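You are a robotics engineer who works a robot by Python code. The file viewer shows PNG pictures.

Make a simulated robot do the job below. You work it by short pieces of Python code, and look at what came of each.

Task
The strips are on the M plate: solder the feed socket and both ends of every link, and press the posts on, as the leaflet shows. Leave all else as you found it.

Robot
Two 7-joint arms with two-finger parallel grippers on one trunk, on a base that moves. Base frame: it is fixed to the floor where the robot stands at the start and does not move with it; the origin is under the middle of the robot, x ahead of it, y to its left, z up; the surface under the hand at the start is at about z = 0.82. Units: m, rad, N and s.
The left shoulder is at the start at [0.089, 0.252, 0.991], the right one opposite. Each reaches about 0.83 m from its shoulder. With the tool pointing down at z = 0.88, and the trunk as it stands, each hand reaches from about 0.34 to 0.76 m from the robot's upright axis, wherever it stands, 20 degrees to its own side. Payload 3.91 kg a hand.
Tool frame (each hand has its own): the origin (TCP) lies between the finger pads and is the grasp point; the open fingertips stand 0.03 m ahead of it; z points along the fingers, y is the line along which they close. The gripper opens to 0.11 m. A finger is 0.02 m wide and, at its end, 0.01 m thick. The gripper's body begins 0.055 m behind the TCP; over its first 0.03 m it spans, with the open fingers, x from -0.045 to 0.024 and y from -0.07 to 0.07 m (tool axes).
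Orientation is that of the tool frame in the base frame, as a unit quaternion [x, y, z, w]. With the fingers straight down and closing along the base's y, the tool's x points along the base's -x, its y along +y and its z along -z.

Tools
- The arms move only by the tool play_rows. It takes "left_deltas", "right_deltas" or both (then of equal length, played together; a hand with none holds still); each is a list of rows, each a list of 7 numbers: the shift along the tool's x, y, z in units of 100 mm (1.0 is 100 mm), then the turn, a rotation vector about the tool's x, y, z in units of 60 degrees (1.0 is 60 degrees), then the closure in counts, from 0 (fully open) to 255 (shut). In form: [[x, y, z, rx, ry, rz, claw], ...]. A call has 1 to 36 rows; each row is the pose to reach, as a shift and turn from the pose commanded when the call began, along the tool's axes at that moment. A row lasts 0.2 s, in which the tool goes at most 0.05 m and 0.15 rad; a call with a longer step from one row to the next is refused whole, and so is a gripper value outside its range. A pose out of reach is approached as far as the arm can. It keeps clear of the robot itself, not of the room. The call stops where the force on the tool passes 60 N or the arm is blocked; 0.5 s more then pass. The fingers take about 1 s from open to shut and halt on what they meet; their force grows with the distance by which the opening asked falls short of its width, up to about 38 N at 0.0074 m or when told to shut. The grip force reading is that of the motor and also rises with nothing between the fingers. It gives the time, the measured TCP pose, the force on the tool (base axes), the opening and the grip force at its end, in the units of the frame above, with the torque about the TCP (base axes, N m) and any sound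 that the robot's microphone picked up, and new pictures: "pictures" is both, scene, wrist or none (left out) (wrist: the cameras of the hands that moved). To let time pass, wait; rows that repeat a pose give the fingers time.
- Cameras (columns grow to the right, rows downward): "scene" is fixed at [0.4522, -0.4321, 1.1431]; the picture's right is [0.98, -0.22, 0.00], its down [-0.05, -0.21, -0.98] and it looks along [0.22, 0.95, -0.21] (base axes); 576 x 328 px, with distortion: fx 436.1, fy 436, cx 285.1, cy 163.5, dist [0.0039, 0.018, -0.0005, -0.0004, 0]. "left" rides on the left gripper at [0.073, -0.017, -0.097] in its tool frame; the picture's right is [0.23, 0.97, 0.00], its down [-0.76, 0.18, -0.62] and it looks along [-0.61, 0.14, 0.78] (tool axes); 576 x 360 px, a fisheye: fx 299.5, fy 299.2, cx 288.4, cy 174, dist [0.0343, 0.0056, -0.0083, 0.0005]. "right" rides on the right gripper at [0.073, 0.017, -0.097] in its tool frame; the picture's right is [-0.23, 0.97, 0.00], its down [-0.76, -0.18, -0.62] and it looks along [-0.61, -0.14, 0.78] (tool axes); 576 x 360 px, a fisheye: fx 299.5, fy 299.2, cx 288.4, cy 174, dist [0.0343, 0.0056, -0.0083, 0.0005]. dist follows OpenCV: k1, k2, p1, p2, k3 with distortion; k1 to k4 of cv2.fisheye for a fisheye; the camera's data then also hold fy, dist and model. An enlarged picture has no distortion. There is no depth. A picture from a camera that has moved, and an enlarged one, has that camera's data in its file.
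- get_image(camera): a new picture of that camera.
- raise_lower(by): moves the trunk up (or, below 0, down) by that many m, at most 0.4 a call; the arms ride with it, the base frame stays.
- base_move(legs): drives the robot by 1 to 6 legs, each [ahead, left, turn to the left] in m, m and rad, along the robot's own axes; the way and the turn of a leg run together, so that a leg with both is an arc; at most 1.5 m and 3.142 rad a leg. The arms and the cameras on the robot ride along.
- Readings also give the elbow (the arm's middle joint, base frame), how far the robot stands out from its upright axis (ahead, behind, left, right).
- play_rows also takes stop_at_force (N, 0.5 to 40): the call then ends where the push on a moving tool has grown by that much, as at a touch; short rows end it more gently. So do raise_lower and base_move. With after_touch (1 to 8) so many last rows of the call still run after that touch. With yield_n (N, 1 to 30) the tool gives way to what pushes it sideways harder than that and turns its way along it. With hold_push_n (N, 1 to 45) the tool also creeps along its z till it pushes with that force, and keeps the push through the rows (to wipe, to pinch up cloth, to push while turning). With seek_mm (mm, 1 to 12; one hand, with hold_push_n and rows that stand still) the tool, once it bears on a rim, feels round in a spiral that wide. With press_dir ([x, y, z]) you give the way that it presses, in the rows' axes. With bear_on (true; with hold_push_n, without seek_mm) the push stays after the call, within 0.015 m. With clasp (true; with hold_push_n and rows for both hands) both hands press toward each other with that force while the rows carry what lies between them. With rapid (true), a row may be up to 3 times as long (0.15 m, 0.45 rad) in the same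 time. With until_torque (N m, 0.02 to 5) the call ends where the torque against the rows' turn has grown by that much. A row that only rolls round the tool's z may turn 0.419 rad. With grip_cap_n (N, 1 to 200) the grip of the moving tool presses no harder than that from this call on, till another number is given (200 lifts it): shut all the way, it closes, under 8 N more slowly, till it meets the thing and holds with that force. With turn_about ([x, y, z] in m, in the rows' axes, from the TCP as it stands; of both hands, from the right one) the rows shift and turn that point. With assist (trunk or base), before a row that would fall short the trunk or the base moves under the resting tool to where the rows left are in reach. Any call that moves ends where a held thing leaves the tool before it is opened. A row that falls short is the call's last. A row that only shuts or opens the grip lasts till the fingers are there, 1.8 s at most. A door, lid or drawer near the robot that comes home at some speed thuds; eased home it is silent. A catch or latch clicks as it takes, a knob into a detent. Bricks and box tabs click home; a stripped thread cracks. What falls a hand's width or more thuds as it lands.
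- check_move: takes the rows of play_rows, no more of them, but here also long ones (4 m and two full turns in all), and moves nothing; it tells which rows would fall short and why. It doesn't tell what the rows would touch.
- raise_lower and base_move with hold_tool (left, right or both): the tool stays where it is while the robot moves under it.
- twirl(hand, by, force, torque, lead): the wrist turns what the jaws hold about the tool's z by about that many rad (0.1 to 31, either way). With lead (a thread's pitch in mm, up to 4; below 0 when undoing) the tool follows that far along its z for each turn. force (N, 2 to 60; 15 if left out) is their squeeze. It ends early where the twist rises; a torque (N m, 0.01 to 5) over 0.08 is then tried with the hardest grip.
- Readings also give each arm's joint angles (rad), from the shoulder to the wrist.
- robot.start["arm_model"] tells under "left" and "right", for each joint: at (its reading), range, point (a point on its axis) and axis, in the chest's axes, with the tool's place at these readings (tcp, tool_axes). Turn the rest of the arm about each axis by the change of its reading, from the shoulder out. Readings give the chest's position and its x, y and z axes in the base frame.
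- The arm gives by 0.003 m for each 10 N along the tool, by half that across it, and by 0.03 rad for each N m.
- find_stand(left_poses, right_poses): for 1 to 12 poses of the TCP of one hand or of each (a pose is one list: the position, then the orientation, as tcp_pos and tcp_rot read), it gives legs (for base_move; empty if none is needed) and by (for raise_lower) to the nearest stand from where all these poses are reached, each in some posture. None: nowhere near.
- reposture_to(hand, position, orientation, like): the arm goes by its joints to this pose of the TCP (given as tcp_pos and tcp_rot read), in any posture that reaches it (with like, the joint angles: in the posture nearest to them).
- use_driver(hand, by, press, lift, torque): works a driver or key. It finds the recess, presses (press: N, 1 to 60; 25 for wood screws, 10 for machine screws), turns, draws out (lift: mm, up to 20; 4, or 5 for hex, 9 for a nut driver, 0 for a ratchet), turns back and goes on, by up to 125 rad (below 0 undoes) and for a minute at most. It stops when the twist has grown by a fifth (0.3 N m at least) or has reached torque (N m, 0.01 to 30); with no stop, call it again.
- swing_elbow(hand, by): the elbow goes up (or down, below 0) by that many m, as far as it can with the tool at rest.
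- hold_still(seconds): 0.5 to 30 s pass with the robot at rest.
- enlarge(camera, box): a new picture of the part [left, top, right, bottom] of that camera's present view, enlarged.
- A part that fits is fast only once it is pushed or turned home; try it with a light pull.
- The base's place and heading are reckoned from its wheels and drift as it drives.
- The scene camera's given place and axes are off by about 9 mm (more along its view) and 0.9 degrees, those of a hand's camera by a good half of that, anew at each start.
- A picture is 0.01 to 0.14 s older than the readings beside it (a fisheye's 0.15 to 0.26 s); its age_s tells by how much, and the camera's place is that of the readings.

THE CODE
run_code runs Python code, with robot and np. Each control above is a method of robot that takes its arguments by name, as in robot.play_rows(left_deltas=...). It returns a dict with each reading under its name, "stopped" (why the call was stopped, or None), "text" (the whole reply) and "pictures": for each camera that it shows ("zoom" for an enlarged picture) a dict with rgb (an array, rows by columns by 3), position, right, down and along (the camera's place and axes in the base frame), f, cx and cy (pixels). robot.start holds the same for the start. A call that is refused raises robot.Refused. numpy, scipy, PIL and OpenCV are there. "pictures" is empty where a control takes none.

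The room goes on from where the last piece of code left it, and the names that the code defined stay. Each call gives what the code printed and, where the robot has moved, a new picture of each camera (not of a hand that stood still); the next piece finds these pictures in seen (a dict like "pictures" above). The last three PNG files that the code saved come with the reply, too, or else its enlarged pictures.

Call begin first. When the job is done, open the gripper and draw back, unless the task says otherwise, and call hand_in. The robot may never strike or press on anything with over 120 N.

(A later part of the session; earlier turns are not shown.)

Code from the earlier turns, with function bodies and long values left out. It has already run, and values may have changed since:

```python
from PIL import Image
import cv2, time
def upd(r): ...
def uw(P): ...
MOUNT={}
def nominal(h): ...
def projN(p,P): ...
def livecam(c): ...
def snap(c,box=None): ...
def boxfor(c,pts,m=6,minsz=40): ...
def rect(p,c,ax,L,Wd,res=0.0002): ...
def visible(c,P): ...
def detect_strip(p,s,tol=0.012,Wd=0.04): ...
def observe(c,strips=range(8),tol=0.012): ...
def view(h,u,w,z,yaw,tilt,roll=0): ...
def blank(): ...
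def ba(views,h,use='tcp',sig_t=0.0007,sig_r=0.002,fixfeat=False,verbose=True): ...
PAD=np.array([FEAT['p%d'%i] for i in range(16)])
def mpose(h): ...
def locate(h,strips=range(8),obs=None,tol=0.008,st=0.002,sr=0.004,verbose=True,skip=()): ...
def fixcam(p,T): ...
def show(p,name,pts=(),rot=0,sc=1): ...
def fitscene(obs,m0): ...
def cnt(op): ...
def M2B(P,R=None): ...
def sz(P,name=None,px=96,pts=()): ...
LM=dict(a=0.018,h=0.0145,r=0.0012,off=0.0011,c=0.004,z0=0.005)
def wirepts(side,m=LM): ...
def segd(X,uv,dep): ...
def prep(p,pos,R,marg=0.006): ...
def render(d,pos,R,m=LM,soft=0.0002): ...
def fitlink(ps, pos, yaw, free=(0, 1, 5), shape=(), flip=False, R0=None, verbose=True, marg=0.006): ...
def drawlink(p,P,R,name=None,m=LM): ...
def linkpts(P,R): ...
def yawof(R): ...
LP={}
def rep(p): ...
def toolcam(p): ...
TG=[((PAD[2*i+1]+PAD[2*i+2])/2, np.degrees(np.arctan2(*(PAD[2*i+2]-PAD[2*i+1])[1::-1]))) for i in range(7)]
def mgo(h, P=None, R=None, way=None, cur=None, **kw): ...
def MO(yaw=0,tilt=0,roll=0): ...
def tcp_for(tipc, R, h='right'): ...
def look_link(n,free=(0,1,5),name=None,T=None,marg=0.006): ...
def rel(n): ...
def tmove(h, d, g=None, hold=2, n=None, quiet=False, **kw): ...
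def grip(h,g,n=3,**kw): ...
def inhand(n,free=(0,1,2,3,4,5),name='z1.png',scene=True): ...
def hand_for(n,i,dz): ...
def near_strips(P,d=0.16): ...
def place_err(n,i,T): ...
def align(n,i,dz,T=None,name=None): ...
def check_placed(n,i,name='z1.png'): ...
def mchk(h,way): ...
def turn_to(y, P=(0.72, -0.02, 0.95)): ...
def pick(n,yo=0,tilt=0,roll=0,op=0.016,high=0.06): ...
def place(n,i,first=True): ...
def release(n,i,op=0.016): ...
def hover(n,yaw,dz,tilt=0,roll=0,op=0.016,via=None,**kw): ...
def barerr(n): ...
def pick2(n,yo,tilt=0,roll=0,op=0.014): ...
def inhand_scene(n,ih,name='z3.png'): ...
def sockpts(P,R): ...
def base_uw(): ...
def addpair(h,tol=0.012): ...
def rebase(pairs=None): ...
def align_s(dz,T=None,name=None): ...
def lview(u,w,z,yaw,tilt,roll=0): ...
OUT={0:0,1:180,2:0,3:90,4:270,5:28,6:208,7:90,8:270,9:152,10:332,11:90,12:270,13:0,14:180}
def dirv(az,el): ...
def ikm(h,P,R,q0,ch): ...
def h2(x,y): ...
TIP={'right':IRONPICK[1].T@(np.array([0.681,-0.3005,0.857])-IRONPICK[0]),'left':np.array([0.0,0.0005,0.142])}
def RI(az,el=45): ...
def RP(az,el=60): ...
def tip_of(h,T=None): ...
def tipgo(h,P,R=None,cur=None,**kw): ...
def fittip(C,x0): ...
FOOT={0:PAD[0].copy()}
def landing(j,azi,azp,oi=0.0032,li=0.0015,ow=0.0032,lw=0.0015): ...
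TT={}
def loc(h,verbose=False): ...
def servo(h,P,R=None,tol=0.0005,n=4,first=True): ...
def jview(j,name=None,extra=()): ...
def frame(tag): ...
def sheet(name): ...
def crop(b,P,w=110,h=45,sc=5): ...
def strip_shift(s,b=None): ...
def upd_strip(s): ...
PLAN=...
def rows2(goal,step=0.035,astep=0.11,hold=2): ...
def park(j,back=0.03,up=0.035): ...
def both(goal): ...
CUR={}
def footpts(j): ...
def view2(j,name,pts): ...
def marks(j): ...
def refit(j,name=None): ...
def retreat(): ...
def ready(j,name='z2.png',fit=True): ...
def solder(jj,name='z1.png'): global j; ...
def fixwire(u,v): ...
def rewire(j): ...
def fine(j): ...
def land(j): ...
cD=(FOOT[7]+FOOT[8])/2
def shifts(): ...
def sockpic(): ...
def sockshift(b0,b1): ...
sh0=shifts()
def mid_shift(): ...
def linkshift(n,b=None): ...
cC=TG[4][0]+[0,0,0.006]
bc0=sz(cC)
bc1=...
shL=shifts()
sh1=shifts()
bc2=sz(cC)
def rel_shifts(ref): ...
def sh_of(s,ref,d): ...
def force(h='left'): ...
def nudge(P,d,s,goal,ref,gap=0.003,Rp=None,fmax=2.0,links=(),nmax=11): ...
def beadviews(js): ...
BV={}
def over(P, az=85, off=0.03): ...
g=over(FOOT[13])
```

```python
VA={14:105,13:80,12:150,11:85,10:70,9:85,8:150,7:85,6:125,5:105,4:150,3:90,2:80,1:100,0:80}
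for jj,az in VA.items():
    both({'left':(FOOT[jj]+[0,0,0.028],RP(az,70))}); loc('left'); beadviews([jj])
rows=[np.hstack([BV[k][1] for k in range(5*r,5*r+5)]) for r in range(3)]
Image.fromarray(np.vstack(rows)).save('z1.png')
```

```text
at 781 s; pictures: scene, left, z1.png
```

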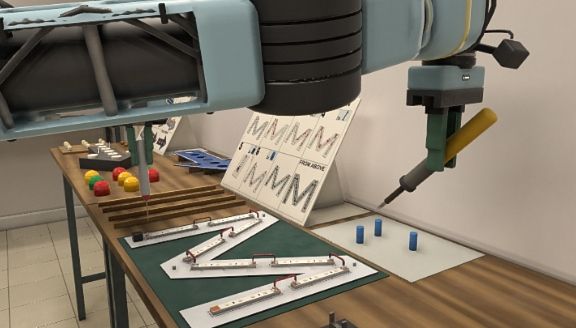

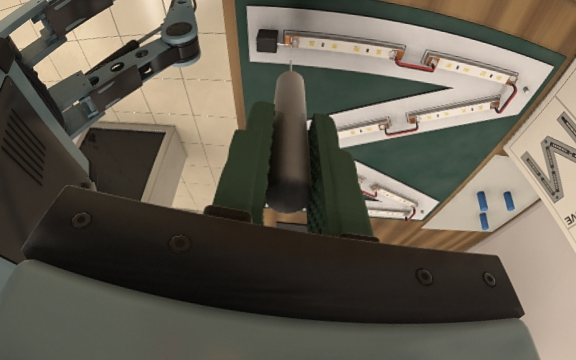

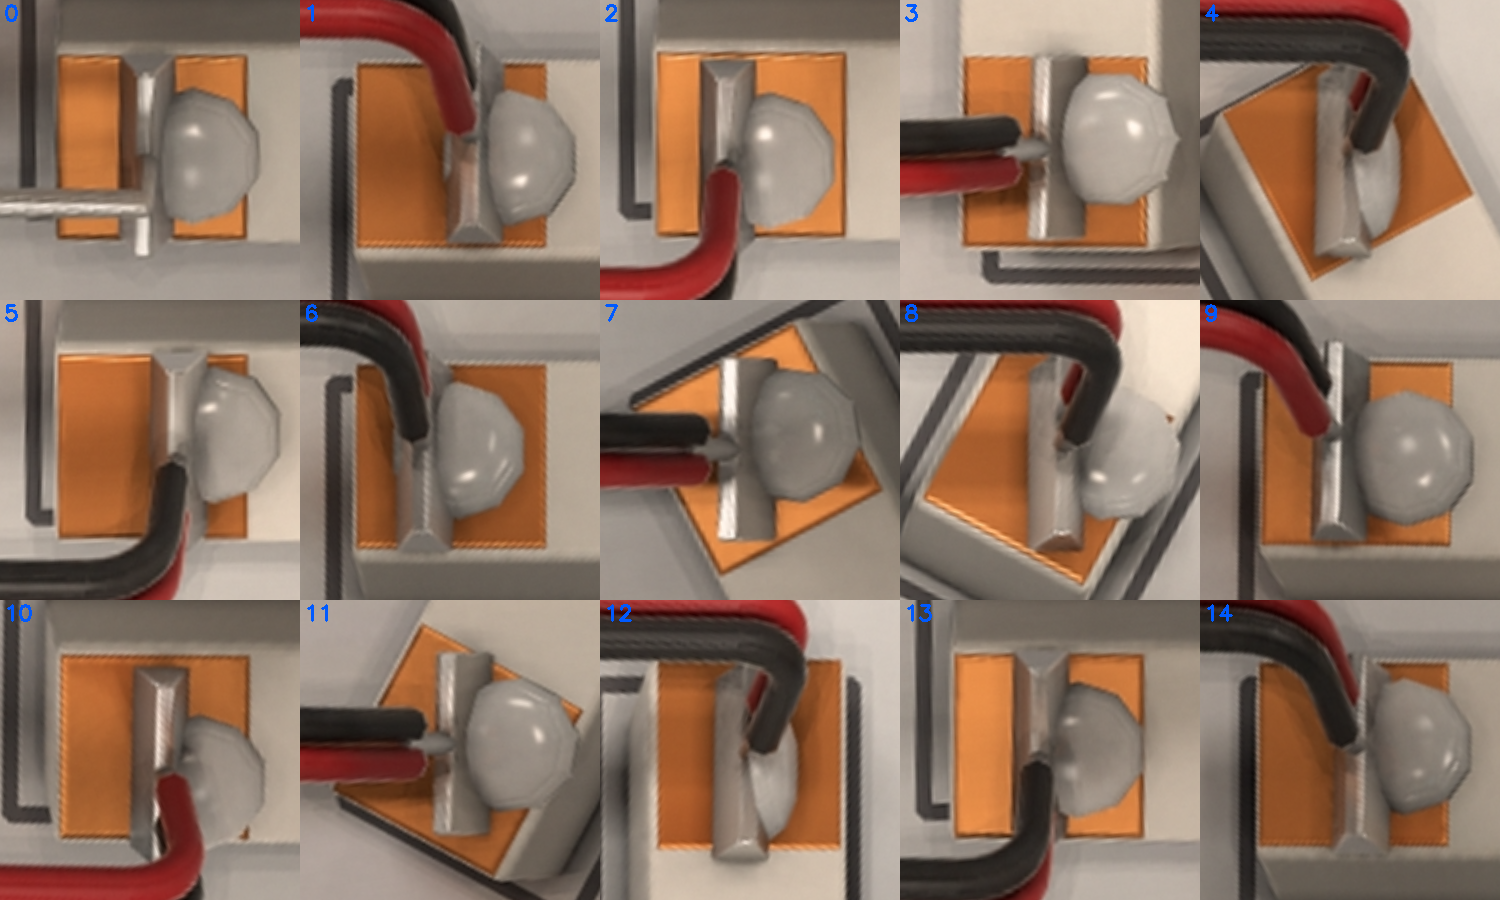

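```python
both({'left':(cD+[-0.006,0,0.04],RP(85,80))}); loc('left')
a=fixcam(snap('left',[265,40,315,90]),TT['left']); CUR['a']=a; show(a,'z3.png',[tip_of('left',TT['left'])])
servo('left',cD+[-0.0065,0,0.009],RP(85,80),tol=0.0007)
for k in range(12):
    r=tmove('left',[0.001 if k==0 else 0.0004,0,0],n=2,hold=1,quiet=True); m=mid_shift(); print(k,m)
    if m[0]>-0.15: break
tmove('left',[-0.003,0,0],quiet=True); tmove('left',[0,0,0.03],quiet=True)
print(rel_shifts(sh0))
```

```text
left tip err [ 0.19 -0.39 -0.87] after 1
0 [-0.49   0.355]
1 [-0.49   0.355]
2 [-0.49   0.355]
3 [-0.49   0.355]
4 [-0.49   0.355]
5 [ 0.14 -0.09]
{'r0': [0.0, 0.0], 'r2': [0.01, 0.0], 'r3': [0.0, 0.0], 'r4': [0.07, 0.02], 'r5': [0.03, -0.02], 'r6': [0.05, -0.09], 'r7': [0.06, -0.04], 'r8': [0.11, -0.09], 'r9': [0.18, -0.08], 'r10': [0.0, 0.0], 'r11': [0.01, 0.02], 'r12': [0.04, 0.01], 'r13': [0.01, -0.0], 'r14': [-0.01, -0.09], 'r15': [-0.09, -0.22]}
at 790 s; pictures: scene, left, z3.png
```

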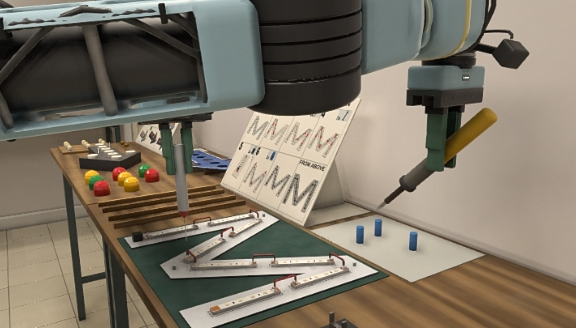

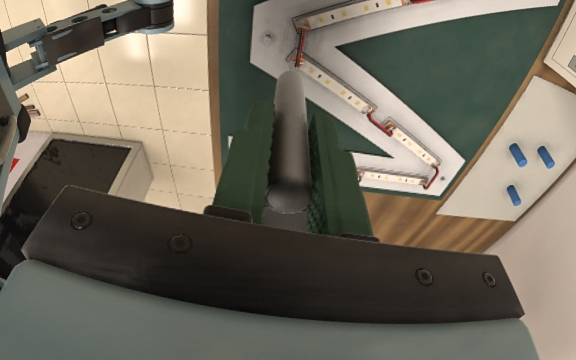

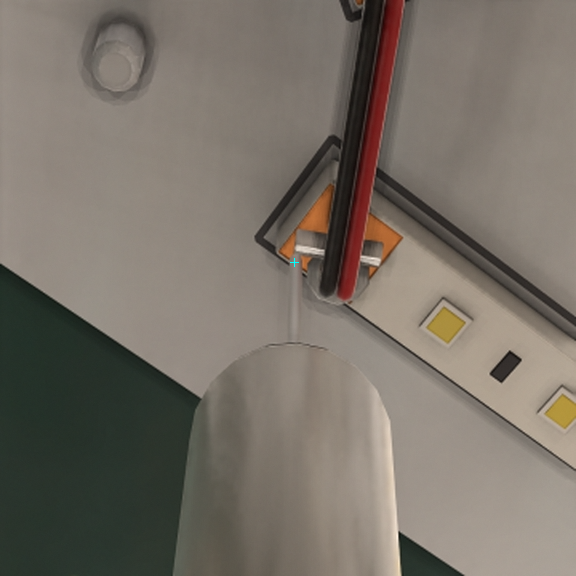

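```python
fixwire(295,257)
def land(j):
    azi,azp=PLAN[j]
    return landing(j,azi,azp,0.0020,0.0010,0.0025,0.0018)
PLAN[9]=(222,100)
both({'right':(np.array([0.60,-0.03,0.90]),RI(250)),'left':(np.array([0.55,0.10,0.875]),RP(95,65))})
ready(9,fit=False)
```

```text
wire tip [-0.0012  0.0001  0.1408] shift [ 0.55 -0.02  0.01]
   left tip err [-0.11  0.82  0.69] after 1
   right tip err [-0.26 -0.86 -0.79] after 3
   left tip err [-0.08 -0.04 -0.47] after 2
   iron outward err 0.33 lateral 0.98 z -0.07 after 3
at 803 s; pictures: scene, right, left, z2.png
```

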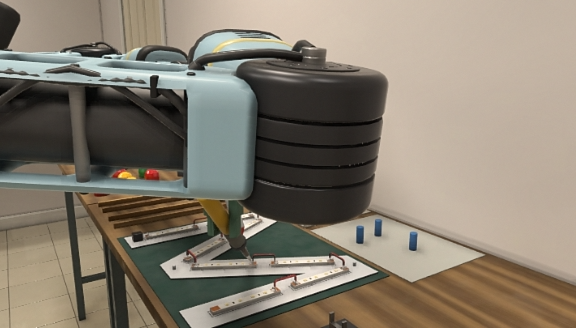

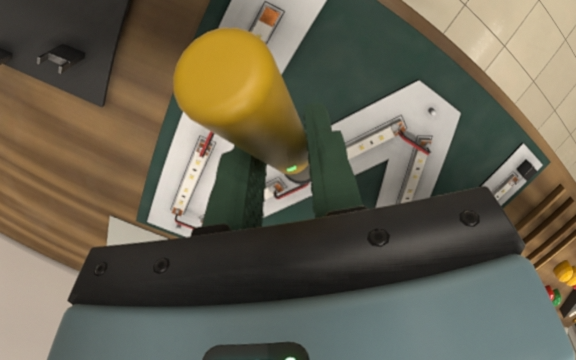

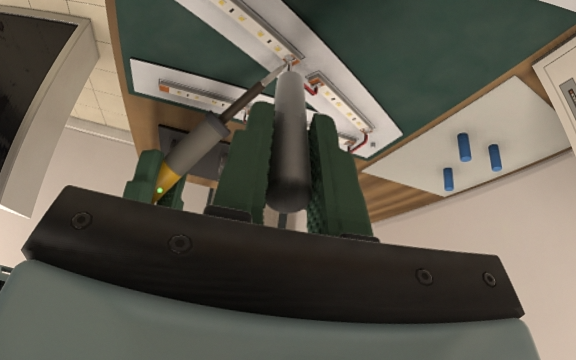

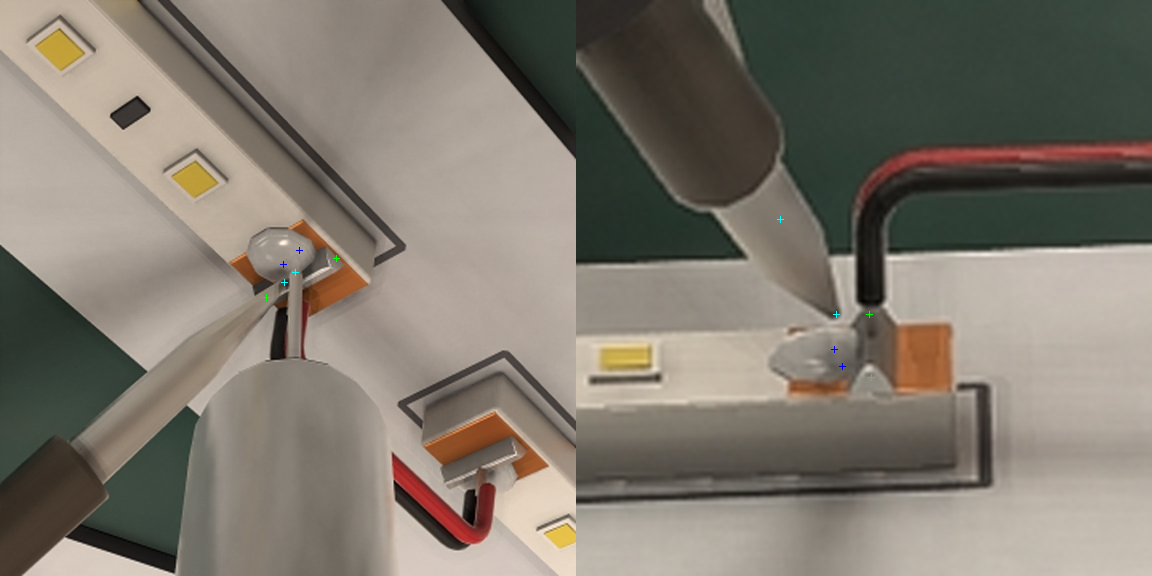

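```python
solder(9); retreat()
print(rel_shifts(sh0))
```

```text
iron outward err 0.33 lateral 0.98 z -0.07 after 0
   iron touch True at [0.9 0.4 0.1] F [0.1, 0.4, -1.0]
   wire touch False at [1.4 0.3 0.2] F [0.4, -0.1, 0.8]
   iron was down for about 3.7 s
{'r0': [0.0, -0.01], 'r3': [0.02, 0.0], 'r4': [0.03, 0.0], 'r6': [0.04, -0.09], 'r7': [0.05, -0.09], 'r8': [0.1, -0.19], 'r9': [0.09, -0.23], 'r10': [0.0, 0.0], 'r11': [0.01, 0.02], 'r12': [0.04, 0.01], 'r13': [0.01, -0.01], 'r14': [-0.01, -0.11], 'r15': [-0.09, -0.22]}
at 810 s; pictures: scene, right, left, z1.png
```

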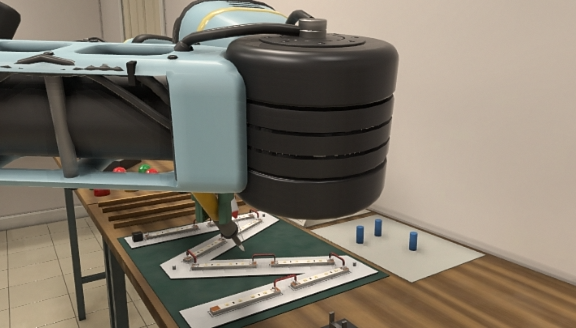

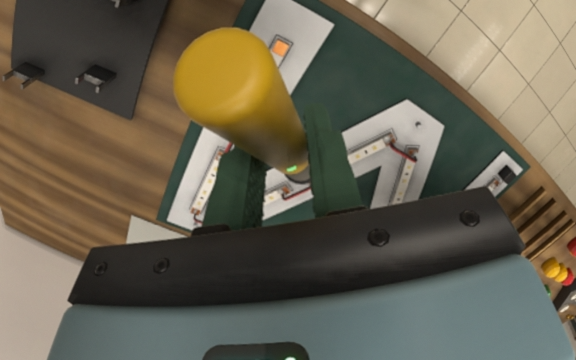

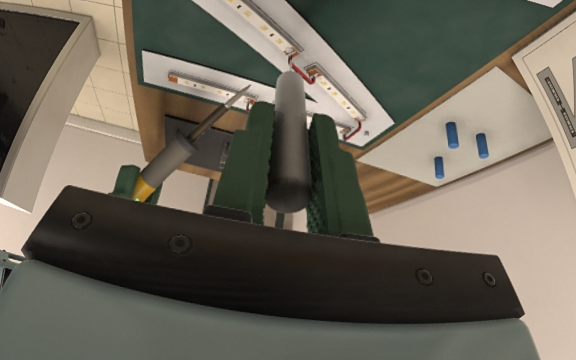

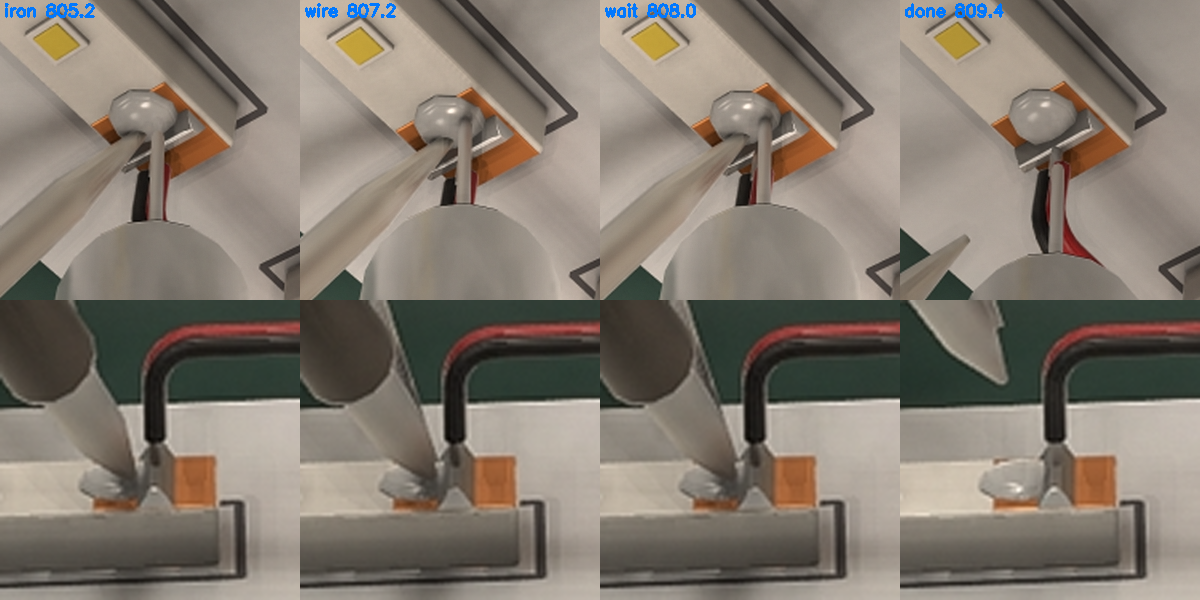

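```python
def testV(sign=-1,goal=0.5,fmax=2.0):
    ref=shifts(); d=np.array([sign,0,0.])
    tipgo('left',cD-d*0.006+[0,0,0.04],RP(85,80),quiet=True); servo('left',cD-d*0.0055+[0,0,0.009],RP(85,80),tol=0.0007)
    bc0=sz(cC); l0=linkshift('C',bc0); f0=force()
    for k in range(11):
        tmove('left',d*(0.001 if k==0 else 0.0004),n=2,hold=1,quiet=True); m=sh_of(4,ref,d); f=force()-f0; bc1=sz(cC)
        print('  ',k,round(m,2),'link C',round(linkshift('C',bc1)-l0,2),'F',np.round(f,1))
        if m>goal or -f@d>fmax: break
    print('loaded',rel_shifts(ref))
    tmove('left',-d*0.003,quiet=True); tmove('left',[0,0,0.03],quiet=True); print('free',rel_shifts(ref))
    Image.fromarray(np.vstack([crop(b,cC,sc=4) for b in (bc0,bc1)])).save('z1.png')
both({'right':(np.array([0.66,0.0,0.90]),RI(280)),'left':(np.array([0.52,0.12,0.885]),RP(85,75))})
testV()
```

```text
left tip err [-0.05 -0.33  0.41] after 1
   0 0.0 link C 0.0 F [ 0.9  0.2 -0.5]
   1 -0.0 link C 0.0 F [-0.3 -0.5  0.2]
   2 0.0 link C 0.0 F [ 1.  -0.5  0.1]
   3 0.0 link C 0.0 F [-0.4 -0.9  0.2]
   4 0.0 link C 0.0 F [ 0.2 -0.4  0.2]
   5 0.01 link C 0.0 F [ 0.7 -0.3  0.4]
   6 0.0 link C 0.0 F [1.3 0.  0.3]
   7 0.02 link C -0.01 F [ 1.1 -0.8  0.2]
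   8 0.02 link C -0.01 F [ 1.4 -0.9 -0.1]
   9 0.02 link C -0.01 F [ 0.7 -0.2 -0.2]
   10 2.03 link C -0.02 F [ 0.4  0.7 -0.3]
loaded {'r0': [0.0, 0.0], 'r1': [-0.01, 0.05], 'r2': [0.01, 0.07], 'r3': [0.0, 0.0], 'r4': [-0.32, 0.14], 'r5': [-0.46, 0.42], 'r6': [-0.91, 1.3], 'r7': [-1.13, 1.67], 'r8': [-1.93, 1.74], 'r9': [-2.07, 1.29], 'r10': [0.0, 0.0], 'r11': [0.0, 0.0], 'r12': [0.0, 0.04], 'r13': [-0.01, 0.01], 'r14': [-0.01, 0.02], 'r15': [0.0, 0.0]}
free {'r0': [-0.01, 0.0], 'r1': [-0.01, 0.05], 'r2': [0.01, 0.06], 'r3': [0.0, 0.0], 'r4': [-0.1, 0.03], 'r5': [-0.21, 0.23], 'r6': [-0.35, 0.49], 'r7': [-0.42, 0.68], 'r8': [-0.71, 0.73], 'r9': [-0.78, 0.63], 'r10': [0.0, 0.0], 'r11': [0.0, 0.0], 'r12': [-0.01, 0.01], 'r13': [-0.01, 0.0], 'r14': [-0.01, 0.02], 'r15': [-0.01, 0.01]}
at 834 s; pictures: scene, right, left, z1.png
```

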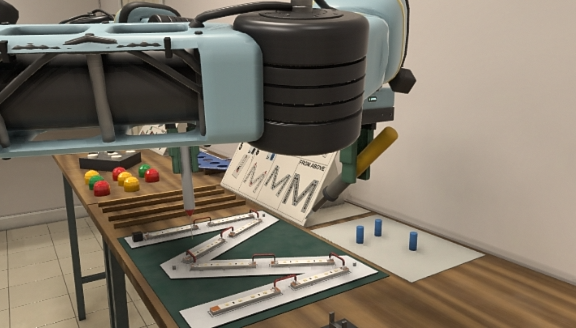

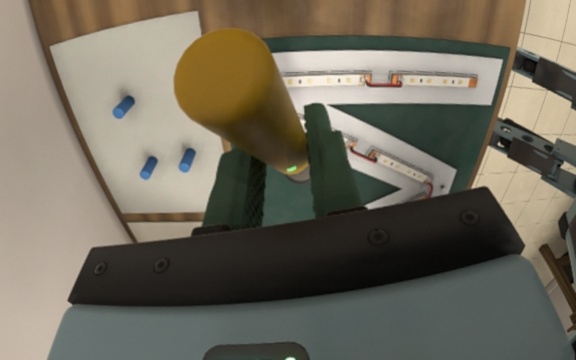

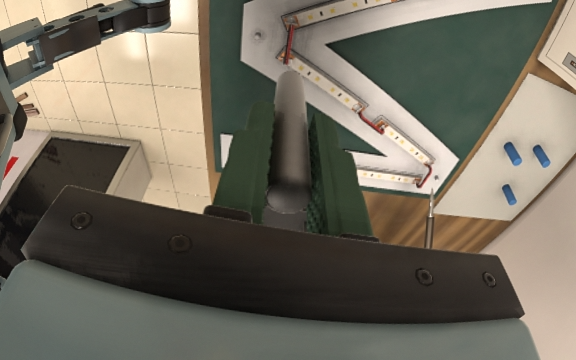

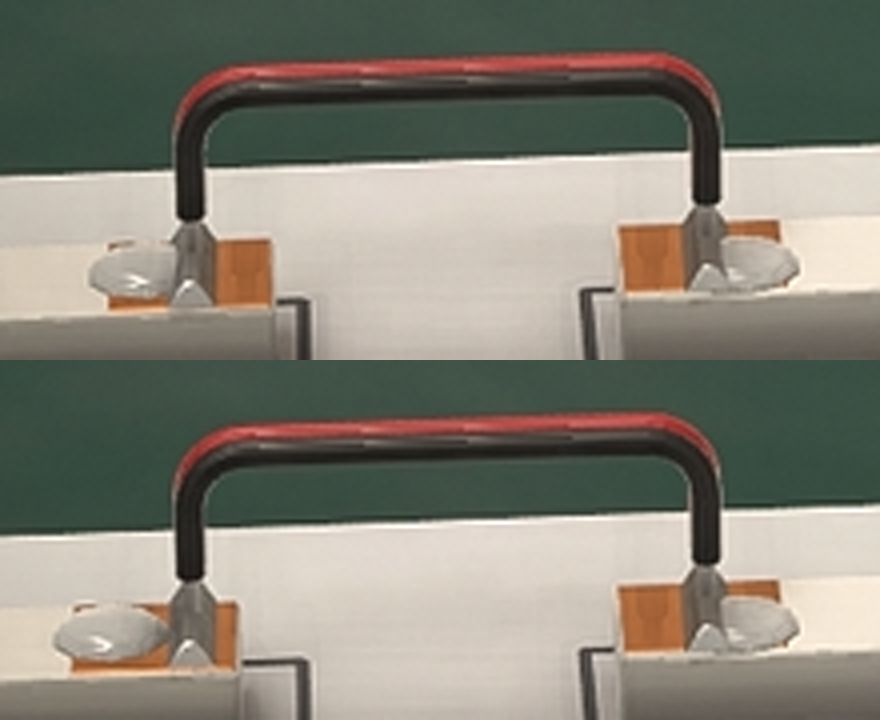

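```python
def wrench(h='left',s=0.8):
    r=upd(robot.hold_still(seconds=s)); return uw(r[h+'_ft_force']),uw(r[h+'_ft_torque'])
def tipforce(w0,h='left',s=0.8):
    f,t=wrench(h,s); f=f-w0[0]; t=t-w0[1]; r=mpose(h)[1]@TIP[h]; u=r/np.linalg.norm(r)
    return np.cross(t,r)/(r@r)+u*(f@u)
def nudge(P,d,key,goal,gap=0.0025,Rp=None,fmax=1.5,nmax=11,show_all=True):
    d=np.array(d,float); Rp=RP(85,80) if Rp is None else Rp; s=int(key[1:])//2
    tipgo('left',P-d*gap+[0,0,0.03],Rp,quiet=True); servo('left',P-d*gap+[0,0,0.008],Rp,tol=0.001); servo('left',P-d*gap,Rp,tol=0.0007,n=2)
    ref=shifts(); w0=wrench(s=1.5)
    for k in range(nmax):
        tmove('left',d*(0.001 if k==0 else 0.0004),n=2,hold=1,quiet=True); x=strip_shift(s); m=(np.array(x[key])-ref[key])@d[:2]; f=tipforce(w0)
        print('  ',k,round(m,2),'F',np.round(f,2))
        if m>goal or -f@d>fmax: break
    if show_all: print('loaded',rel_shifts(ref))
    tmove('left',-d*0.003,quiet=True); tmove('left',[0,0,0.03],quiet=True)
    print('free  ',rel_shifts(ref))
ax5=(PAD[11]-PAD[10])/0.094; n5=np.array([-ax5[1],ax5[0],0])
P5=PAD[10]+ax5*0.012+n5*0.0066; P5[2]=0.8288
nudge(P5,-n5,'r10',0.3,Rp=RP(75,72))
blank()
```

```text
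left tip err [-0.3  -0.16 -0.43] after 3
   left tip err [-0.09 -0.39 -0.19] after 1
   0 0.0 F [-0.06 -0.12 -0.19]
   1 0.0 F [-0.01 -0.41 -0.74]
   2 0.0 F [ 0.02 -0.05 -1.04]
   3 0.0 F [-0.08 -0.04 -0.21]
   4 0.0 F [-0.11 -0.45 -0.93]
   5 0.0 F [0.28 0.79 0.49]
   6 0.0 F [0.92 1.21 0.09]
loaded {'r0': [0.0, 0.0], 'r1': [0.0, 0.0], 'r2': [0.0, -0.04], 'r3': [0.0, -0.01], 'r4': [0.01, -0.01], 'r5': [0.02, -0.04], 'r6': [0.03, -0.02], 'r7': [0.04, -0.05], 'r8': [0.02, -0.01], 'r9': [0.11, -0.06], 'r10': [0.0, 0.0], 'r11': [0.0, 0.0], 'r12': [-0.01, 0.02], 'r13': [0.0, -0.01], 'r14': [0.01, -0.1], 'r15': [-0.03, -0.07]}
free   {'r0': [0.01, 0.01], 'r1': [0.0, 0.0], 'r2': [0.01, -0.03], 'r3': [0.0, -0.01], 'r4': [0.01, -0.01], 'r5': [0.02, -0.06], 'r6': [0.03, -0.03], 'r7': [0.04, -0.05], 'r8': [0.04, -0.05], 'r9': [0.12, -0.09], 'r10': [0.0, 0.0], 'r11': [0.0, 0.0], 'r12': [-0.01, -0.01], 'r13': [0.0, 0.0], 'r14': [0.01, -0.03], 'r15': [-0.04, -0.02]}
at 854 s; pictures: scene, left, b.png
```

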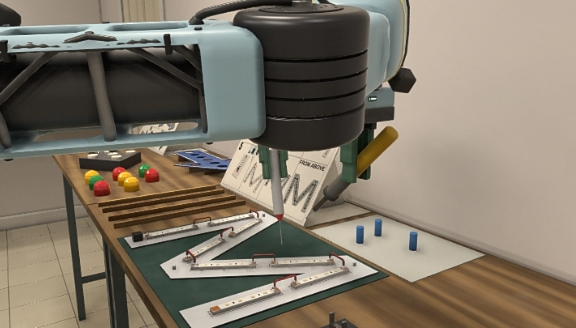

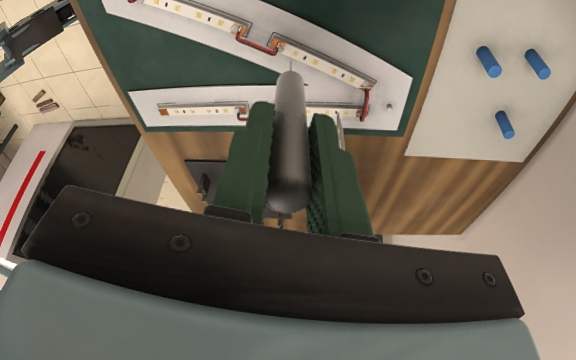

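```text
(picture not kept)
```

```python
import inspect, types
names=[k for k,v in globals().items() if isinstance(v,types.FunctionType)]
print(names)
print(mpose('left')[0], mpose('right')[0], tip_of('left'), tip_of('right'))
print(FOOT[9],PAD[9],OUT[9],PLAN)
ims=[np.asarray(robot.get_image(camera=c)['pictures'][c]['rgb']).astype(np.uint8) for c in ('scene','left','right')]
for c,im in zip(('a','b','c'),ims): Image.fromarray(cv2.resize(im,None,fx=2,fy=2,interpolation=cv2.INTER_CUBIC)).save(c+'.png')
```

```text
['save', 'ray', 'onz', 'proj', 'tri', 'upd', 'pose', 'Rz', 'Ry', 'Rx', 'ori', 'mkrows', 'brief', 'go', 'chk', 'img', 'zoom', 'uw', 'least_squares', 'chest', 'fk', 'ik', 'quat', 'repost', 'stand_ch', 'W', 'O', 'snap', 'nominal', 'cal', 'projN', 'livecam', 'boxfor', 'rect', 'visible', 'detect_strip', 'observe', 'view', 'blank', 'ba', 'mpose', 'locate', 'fixcam', 'show', 'fitscene', 'sz', 'cnt', 'M2B', 'wirepts', 'segd', 'prep', 'render', 'fitlink', 'drawlink', 'linkpts', 'yawof', 'rep', 'toolcam', 'mgo', 'MO', 'tcp_for', 'look_link', 'hover', 'rel', 'tmove', 'grip', 'inhand', 'hand_for', 'near_strips', 'place_err', 'align', 'check_placed', 'mchk', 'turn_to', 'pick', 'place', 'release', 'barerr', 'pick2', 'inhand_scene', 'sockpts', 'base_uw', 'addpair', 'rebase', 'align_s', 'lview', 'dirv', 'ikm', 'h2', 'RI', 'RP', 'tip_of', 'tipgo', 'fittip', 'landing', 'loc', 'servo', 'jview', 'frame', 'sheet', 'crop', 'strip_shift', 'upd_strip', 'land', 'rows2', 'park', 'both', 'footpts', 'view2', 'marks', 'ready', 'fine', 'solder', 'refit', 'retreat', 'fixwire', 'rewire', 'shifts', 'sockpic', 'sockshift', 'mid_shift', 'linkshift', 'rel_shifts', 'sh_of', 'force', 'nudge', 'beadviews', 'over', 'testV', 'wrench', 'tipforce']
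[0.6358 0.0589 0.9924] [ 0.6784 -0.1011  1.0167] [0.6245 0.0157 0.8589] [0.6611 0.001  0.9017]
[0.5772 0.0315 0.8313] [0.577  0.0315 0.8313] 152 {9: (222, 100), 11: (172, 75), 12: (280, 140), 13: (285, 80), 14: (250, 105), 8: (280, 140), 7: (172, 70), 6: (260, 128), 5: (310, 105), 4: (280, 140), 3: (187, 85), 2: (285, 80), 1: (250, 100), 0: (285, 80), 10: (280, 85)}
at 854 s; pictures: a.png, b.png, c.png
```

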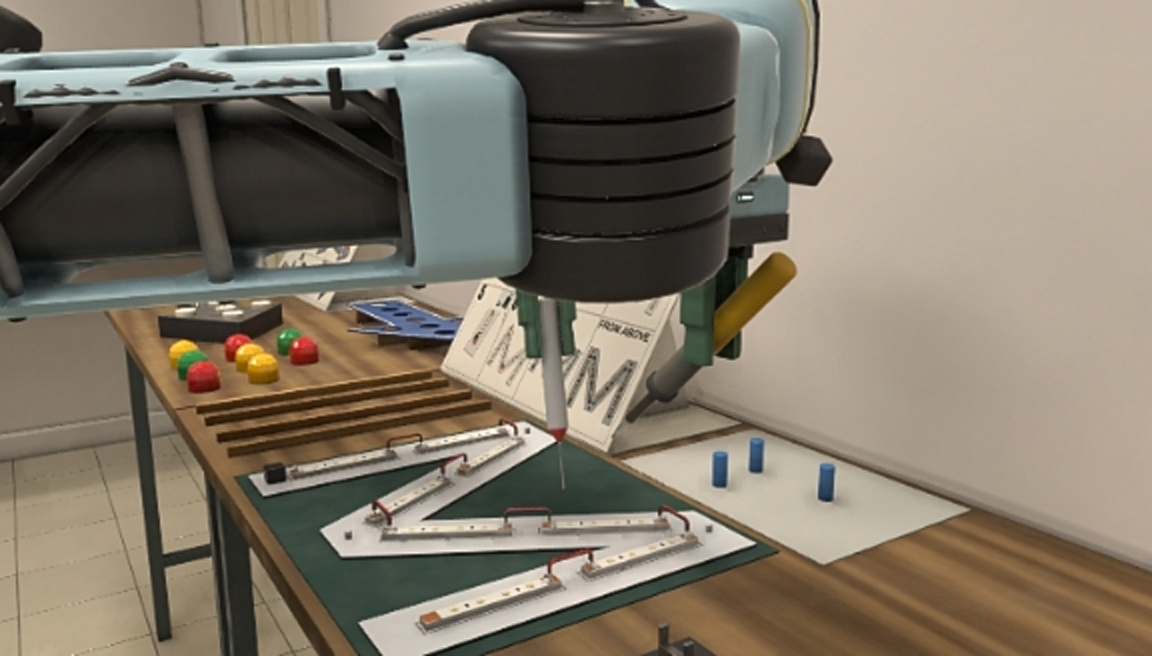

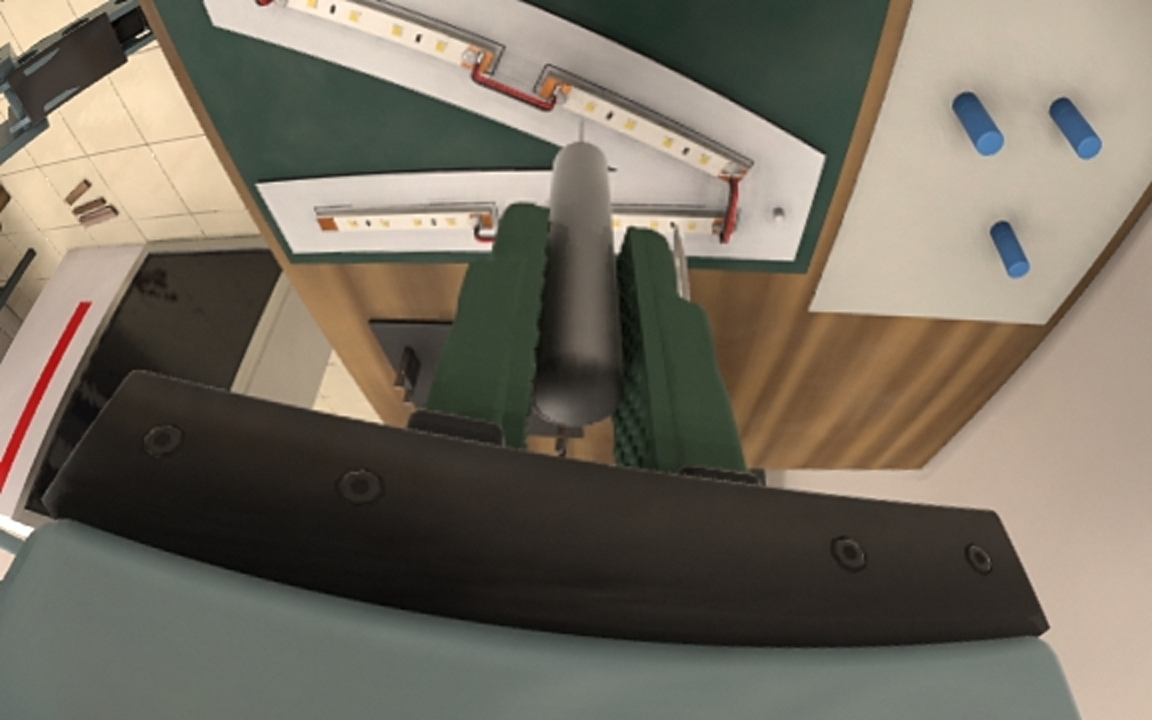

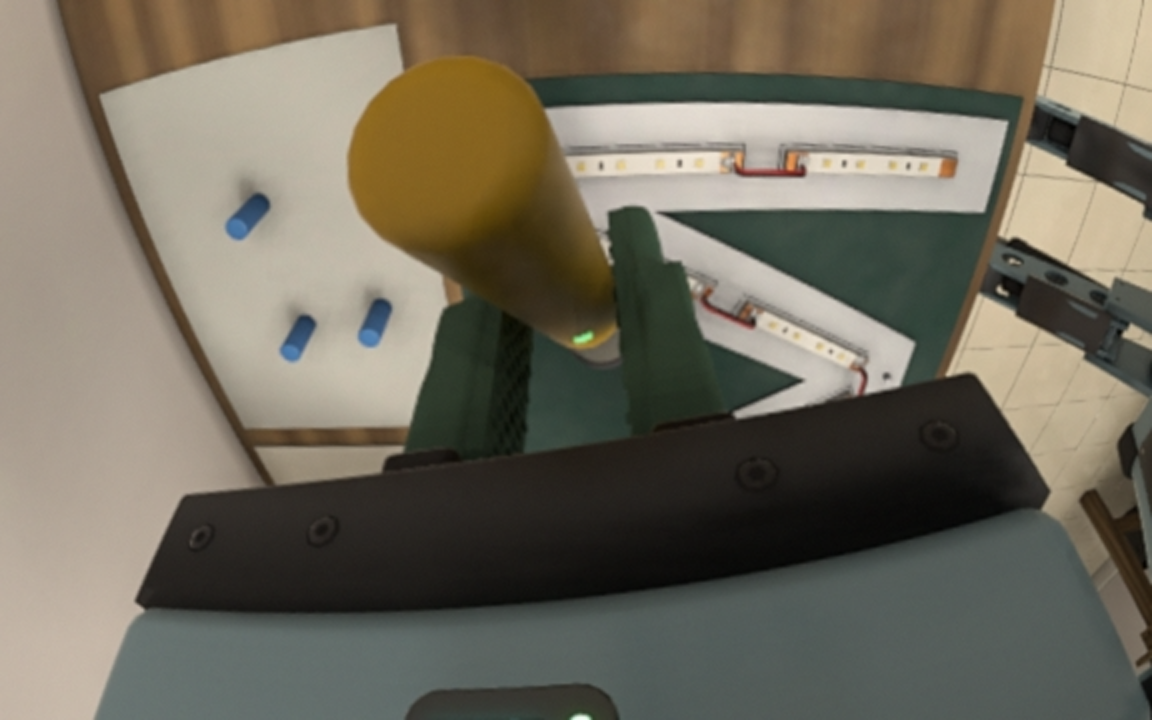

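```python
print(rel_shifts(sh0))
T=loc('left')
p=fixcam(snap('left',boxfor('left',[PAD[9],PAD[10]],14)),T); show(p,'a.png',[FOOT[9],FOOT[10]],sc=2)
b=sz(PAD[9]*0.7+PAD[10]*0.3+[0,0,0.003],'b.png',px=48)
print(cD,cC,LP['C'],FOOT[9]-PAD[9],FOOT[10]-PAD[10])
blank()
```

```text
{'r0': [0.0, 0.0], 'r2': [0.01, 0.02], 'r3': [0.0, 0.0], 'r4': [-0.07, 0.01], 'r5': [-0.16, 0.15], 'r6': [-0.28, 0.38], 'r7': [-0.33, 0.51], 'r8': [-0.58, 0.48], 'r9': [-0.58, 0.31], 'r10': [0.0, 0.0], 'r11': [0.0, 0.01], 'r12': [0.02, 0.02], 'r13': [0.0, 0.01], 'r14': [0.0, -0.12], 'r15': [-0.14, -0.23]}
[0.4943 0.0937 0.8312] [0.5929 0.0229 0.8372] (array([0.5933, 0.0226, 0.8312]), array([[ 0.8755,  0.4833,  0.    ],
       [-0.4833,  0.8755,  0.    ],
       [ 0.    ,  0.    ,  1.    ]])) [0.0001 0.     0.    ] [ 0.0004 -0.0005  0.    ]
at 854 s; pictures: a.png, b.png
```

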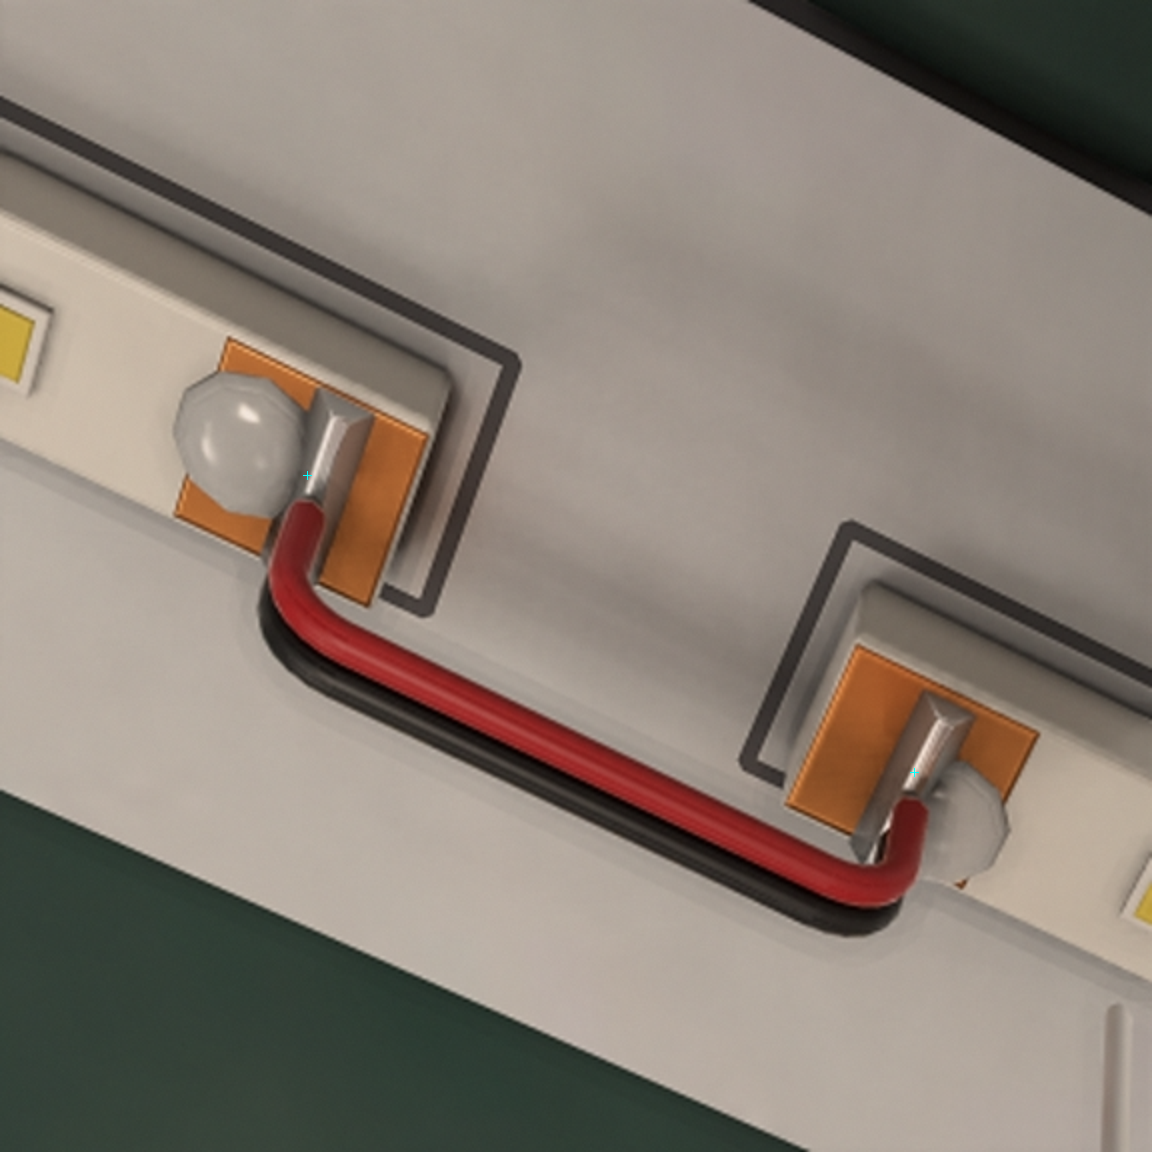

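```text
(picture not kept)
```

```python
testV(+1,goal=0.8)
print(rel_shifts(sh0))
```

```text
   left tip err [0.18 0.43 0.03] after 0
   0 -0.0 link C -0.01 F [ 0.3 -0.2  0.3]
   1 0.54 link C -0.01 F [-1.1 -0.2 -1. ]
   2 0.59 link C 0.0 F [-0.1  0.1  0.1]
   3 1.83 link C -0.01 F [-0.7 -0.4  0.3]
loaded {'r0': [0.0, 0.01], 'r1': [-0.32, 0.02], 'r2': [0.0, -0.04], 'r3': [-0.01, 0.04], 'r4': [0.25, -0.07], 'r5': [0.41, -0.34], 'r6': [0.75, -1.07], 'r7': [0.95, -1.37], 'r8': [1.51, -1.36], 'r9': [1.68, -1.05], 'r10': [0.0, 0.0], 'r11': [0.0, -0.01], 'r12': [-0.01, 0.0], 'r13': [0.0, -0.01], 'r14': [-0.01, 0.06], 'r15': [0.0, 0.03]}
free {'r0': [0.0, 0.01], 'r1': [0.0, 0.0], 'r2': [0.0, -0.04], 'r3': [-0.01, 0.02], 'r4': [0.21, -0.06], 'r5': [0.36, -0.28], 'r6': [0.6, -0.9], 'r7': [0.81, -1.12], 'r8': [1.27, -1.18], 'r9': [1.39, -0.91], 'r10': [0.0, 0.0], 'r11': [0.0, -0.01], 'r12': [-0.01, 0.0], 'r13': [0.0, 0.0], 'r14': [-0.01, 0.06], 'r15': [0.0, 0.03]}
{'r0': [0.0, 0.0], 'r2': [0.0, -0.02], 'r3': [-0.01, 0.02], 'r4': [0.14, -0.05], 'r5': [0.2, -0.14], 'r6': [0.32, -0.52], 'r7': [0.48, -0.61], 'r8': [0.69, -0.69], 'r9': [0.81, -0.6], 'r10': [0.0, 0.0], 'r11': [0.0, 0.01], 'r12': [0.01, 0.02], 'r13': [0.0, 0.0], 'r14': [-0.02, -0.07], 'r15': [-0.14, -0.2]}
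at 865 s; pictures: scene, left, z1.png
```

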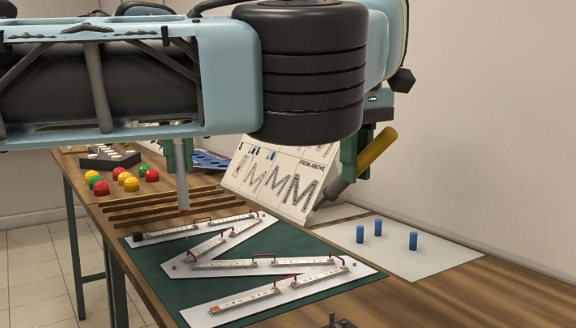

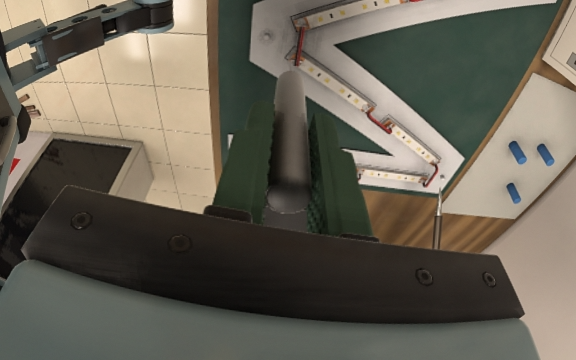

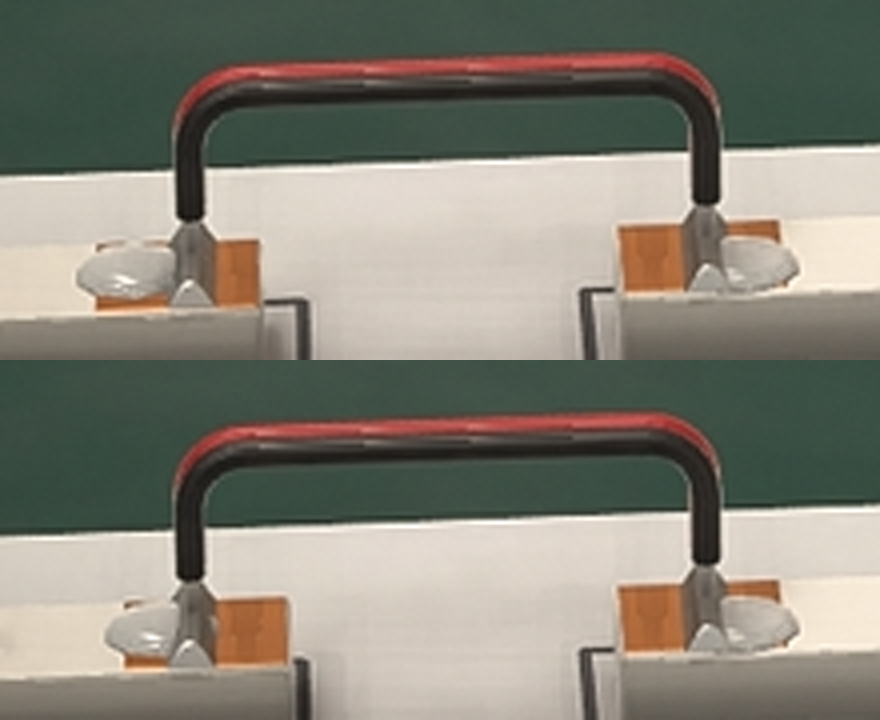

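```python
ims=[]
for jj in range(15):
    b=sz(FOOT[jj]+[0,0,0.002]); uv=projN(b,FOOT[jj]+[0,0,0.002]).astype(int); d=np.linalg.norm(np.array(b['position'])-FOOT[jj]); hw=int(45*0.5/d)
    a=np.asarray(b['rgb']).astype(np.uint8); a=np.pad(a,((60,60),(60,60),(0,0)))
    im=cv2.resize(a[uv[1]+60-hw:uv[1]+60+hw,uv[0]+60-hw:uv[0]+60+hw],(280,280),interpolation=cv2.INTER_CUBIC); im=np.ascontiguousarray(im); cv2.putText(im,str(jj),(4,20),0,0.7,(0,90,255),2); ims.append(im)
blank()
Image.fromarray(np.vstack([np.hstack(ims[i*5:i*5+5]) for i in range(3)])).save('a.png')
```

```text
at 865 s; pictures: b.png, a.png
```

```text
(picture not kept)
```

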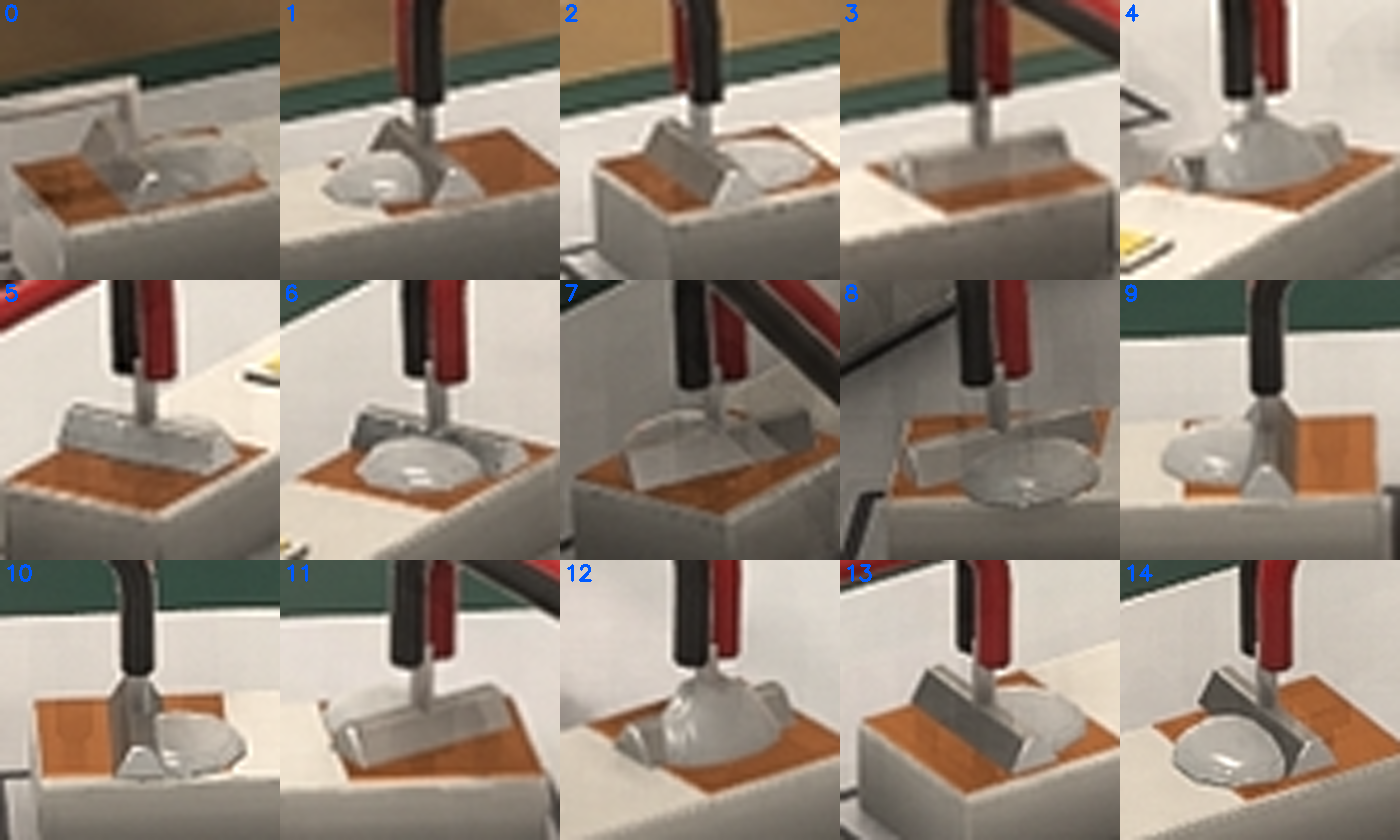

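```python
print(LM)
for s in (2,3,4): print(upd_strip(s))
OUT9=OUT[9]; PLAN9=PLAN[9]
OUT[9]=-28; PLAN[9]=(268,72)
ready(9,fit=False)
```

```text
{'a': 0.018, 'h': 0.014, 'r': 0.001, 'off': 0.001, 'c': 0.004, 'z0': 0.005}
[ 0.0001 -0.0001]
[ 0.0004 -0.0005]
[ 0.0008 -0.0006]
   left tip err [-1.19 -1.15 -0.03] after 0
   right tip err [0.61 0.31 0.7 ] after 2
   left tip err [-0.45 -0.   -0.67] after 1
   iron outward err -0.10 lateral 0.31 z 0.23 after 2
at 873 s; pictures: scene, right, left, z2.png
```

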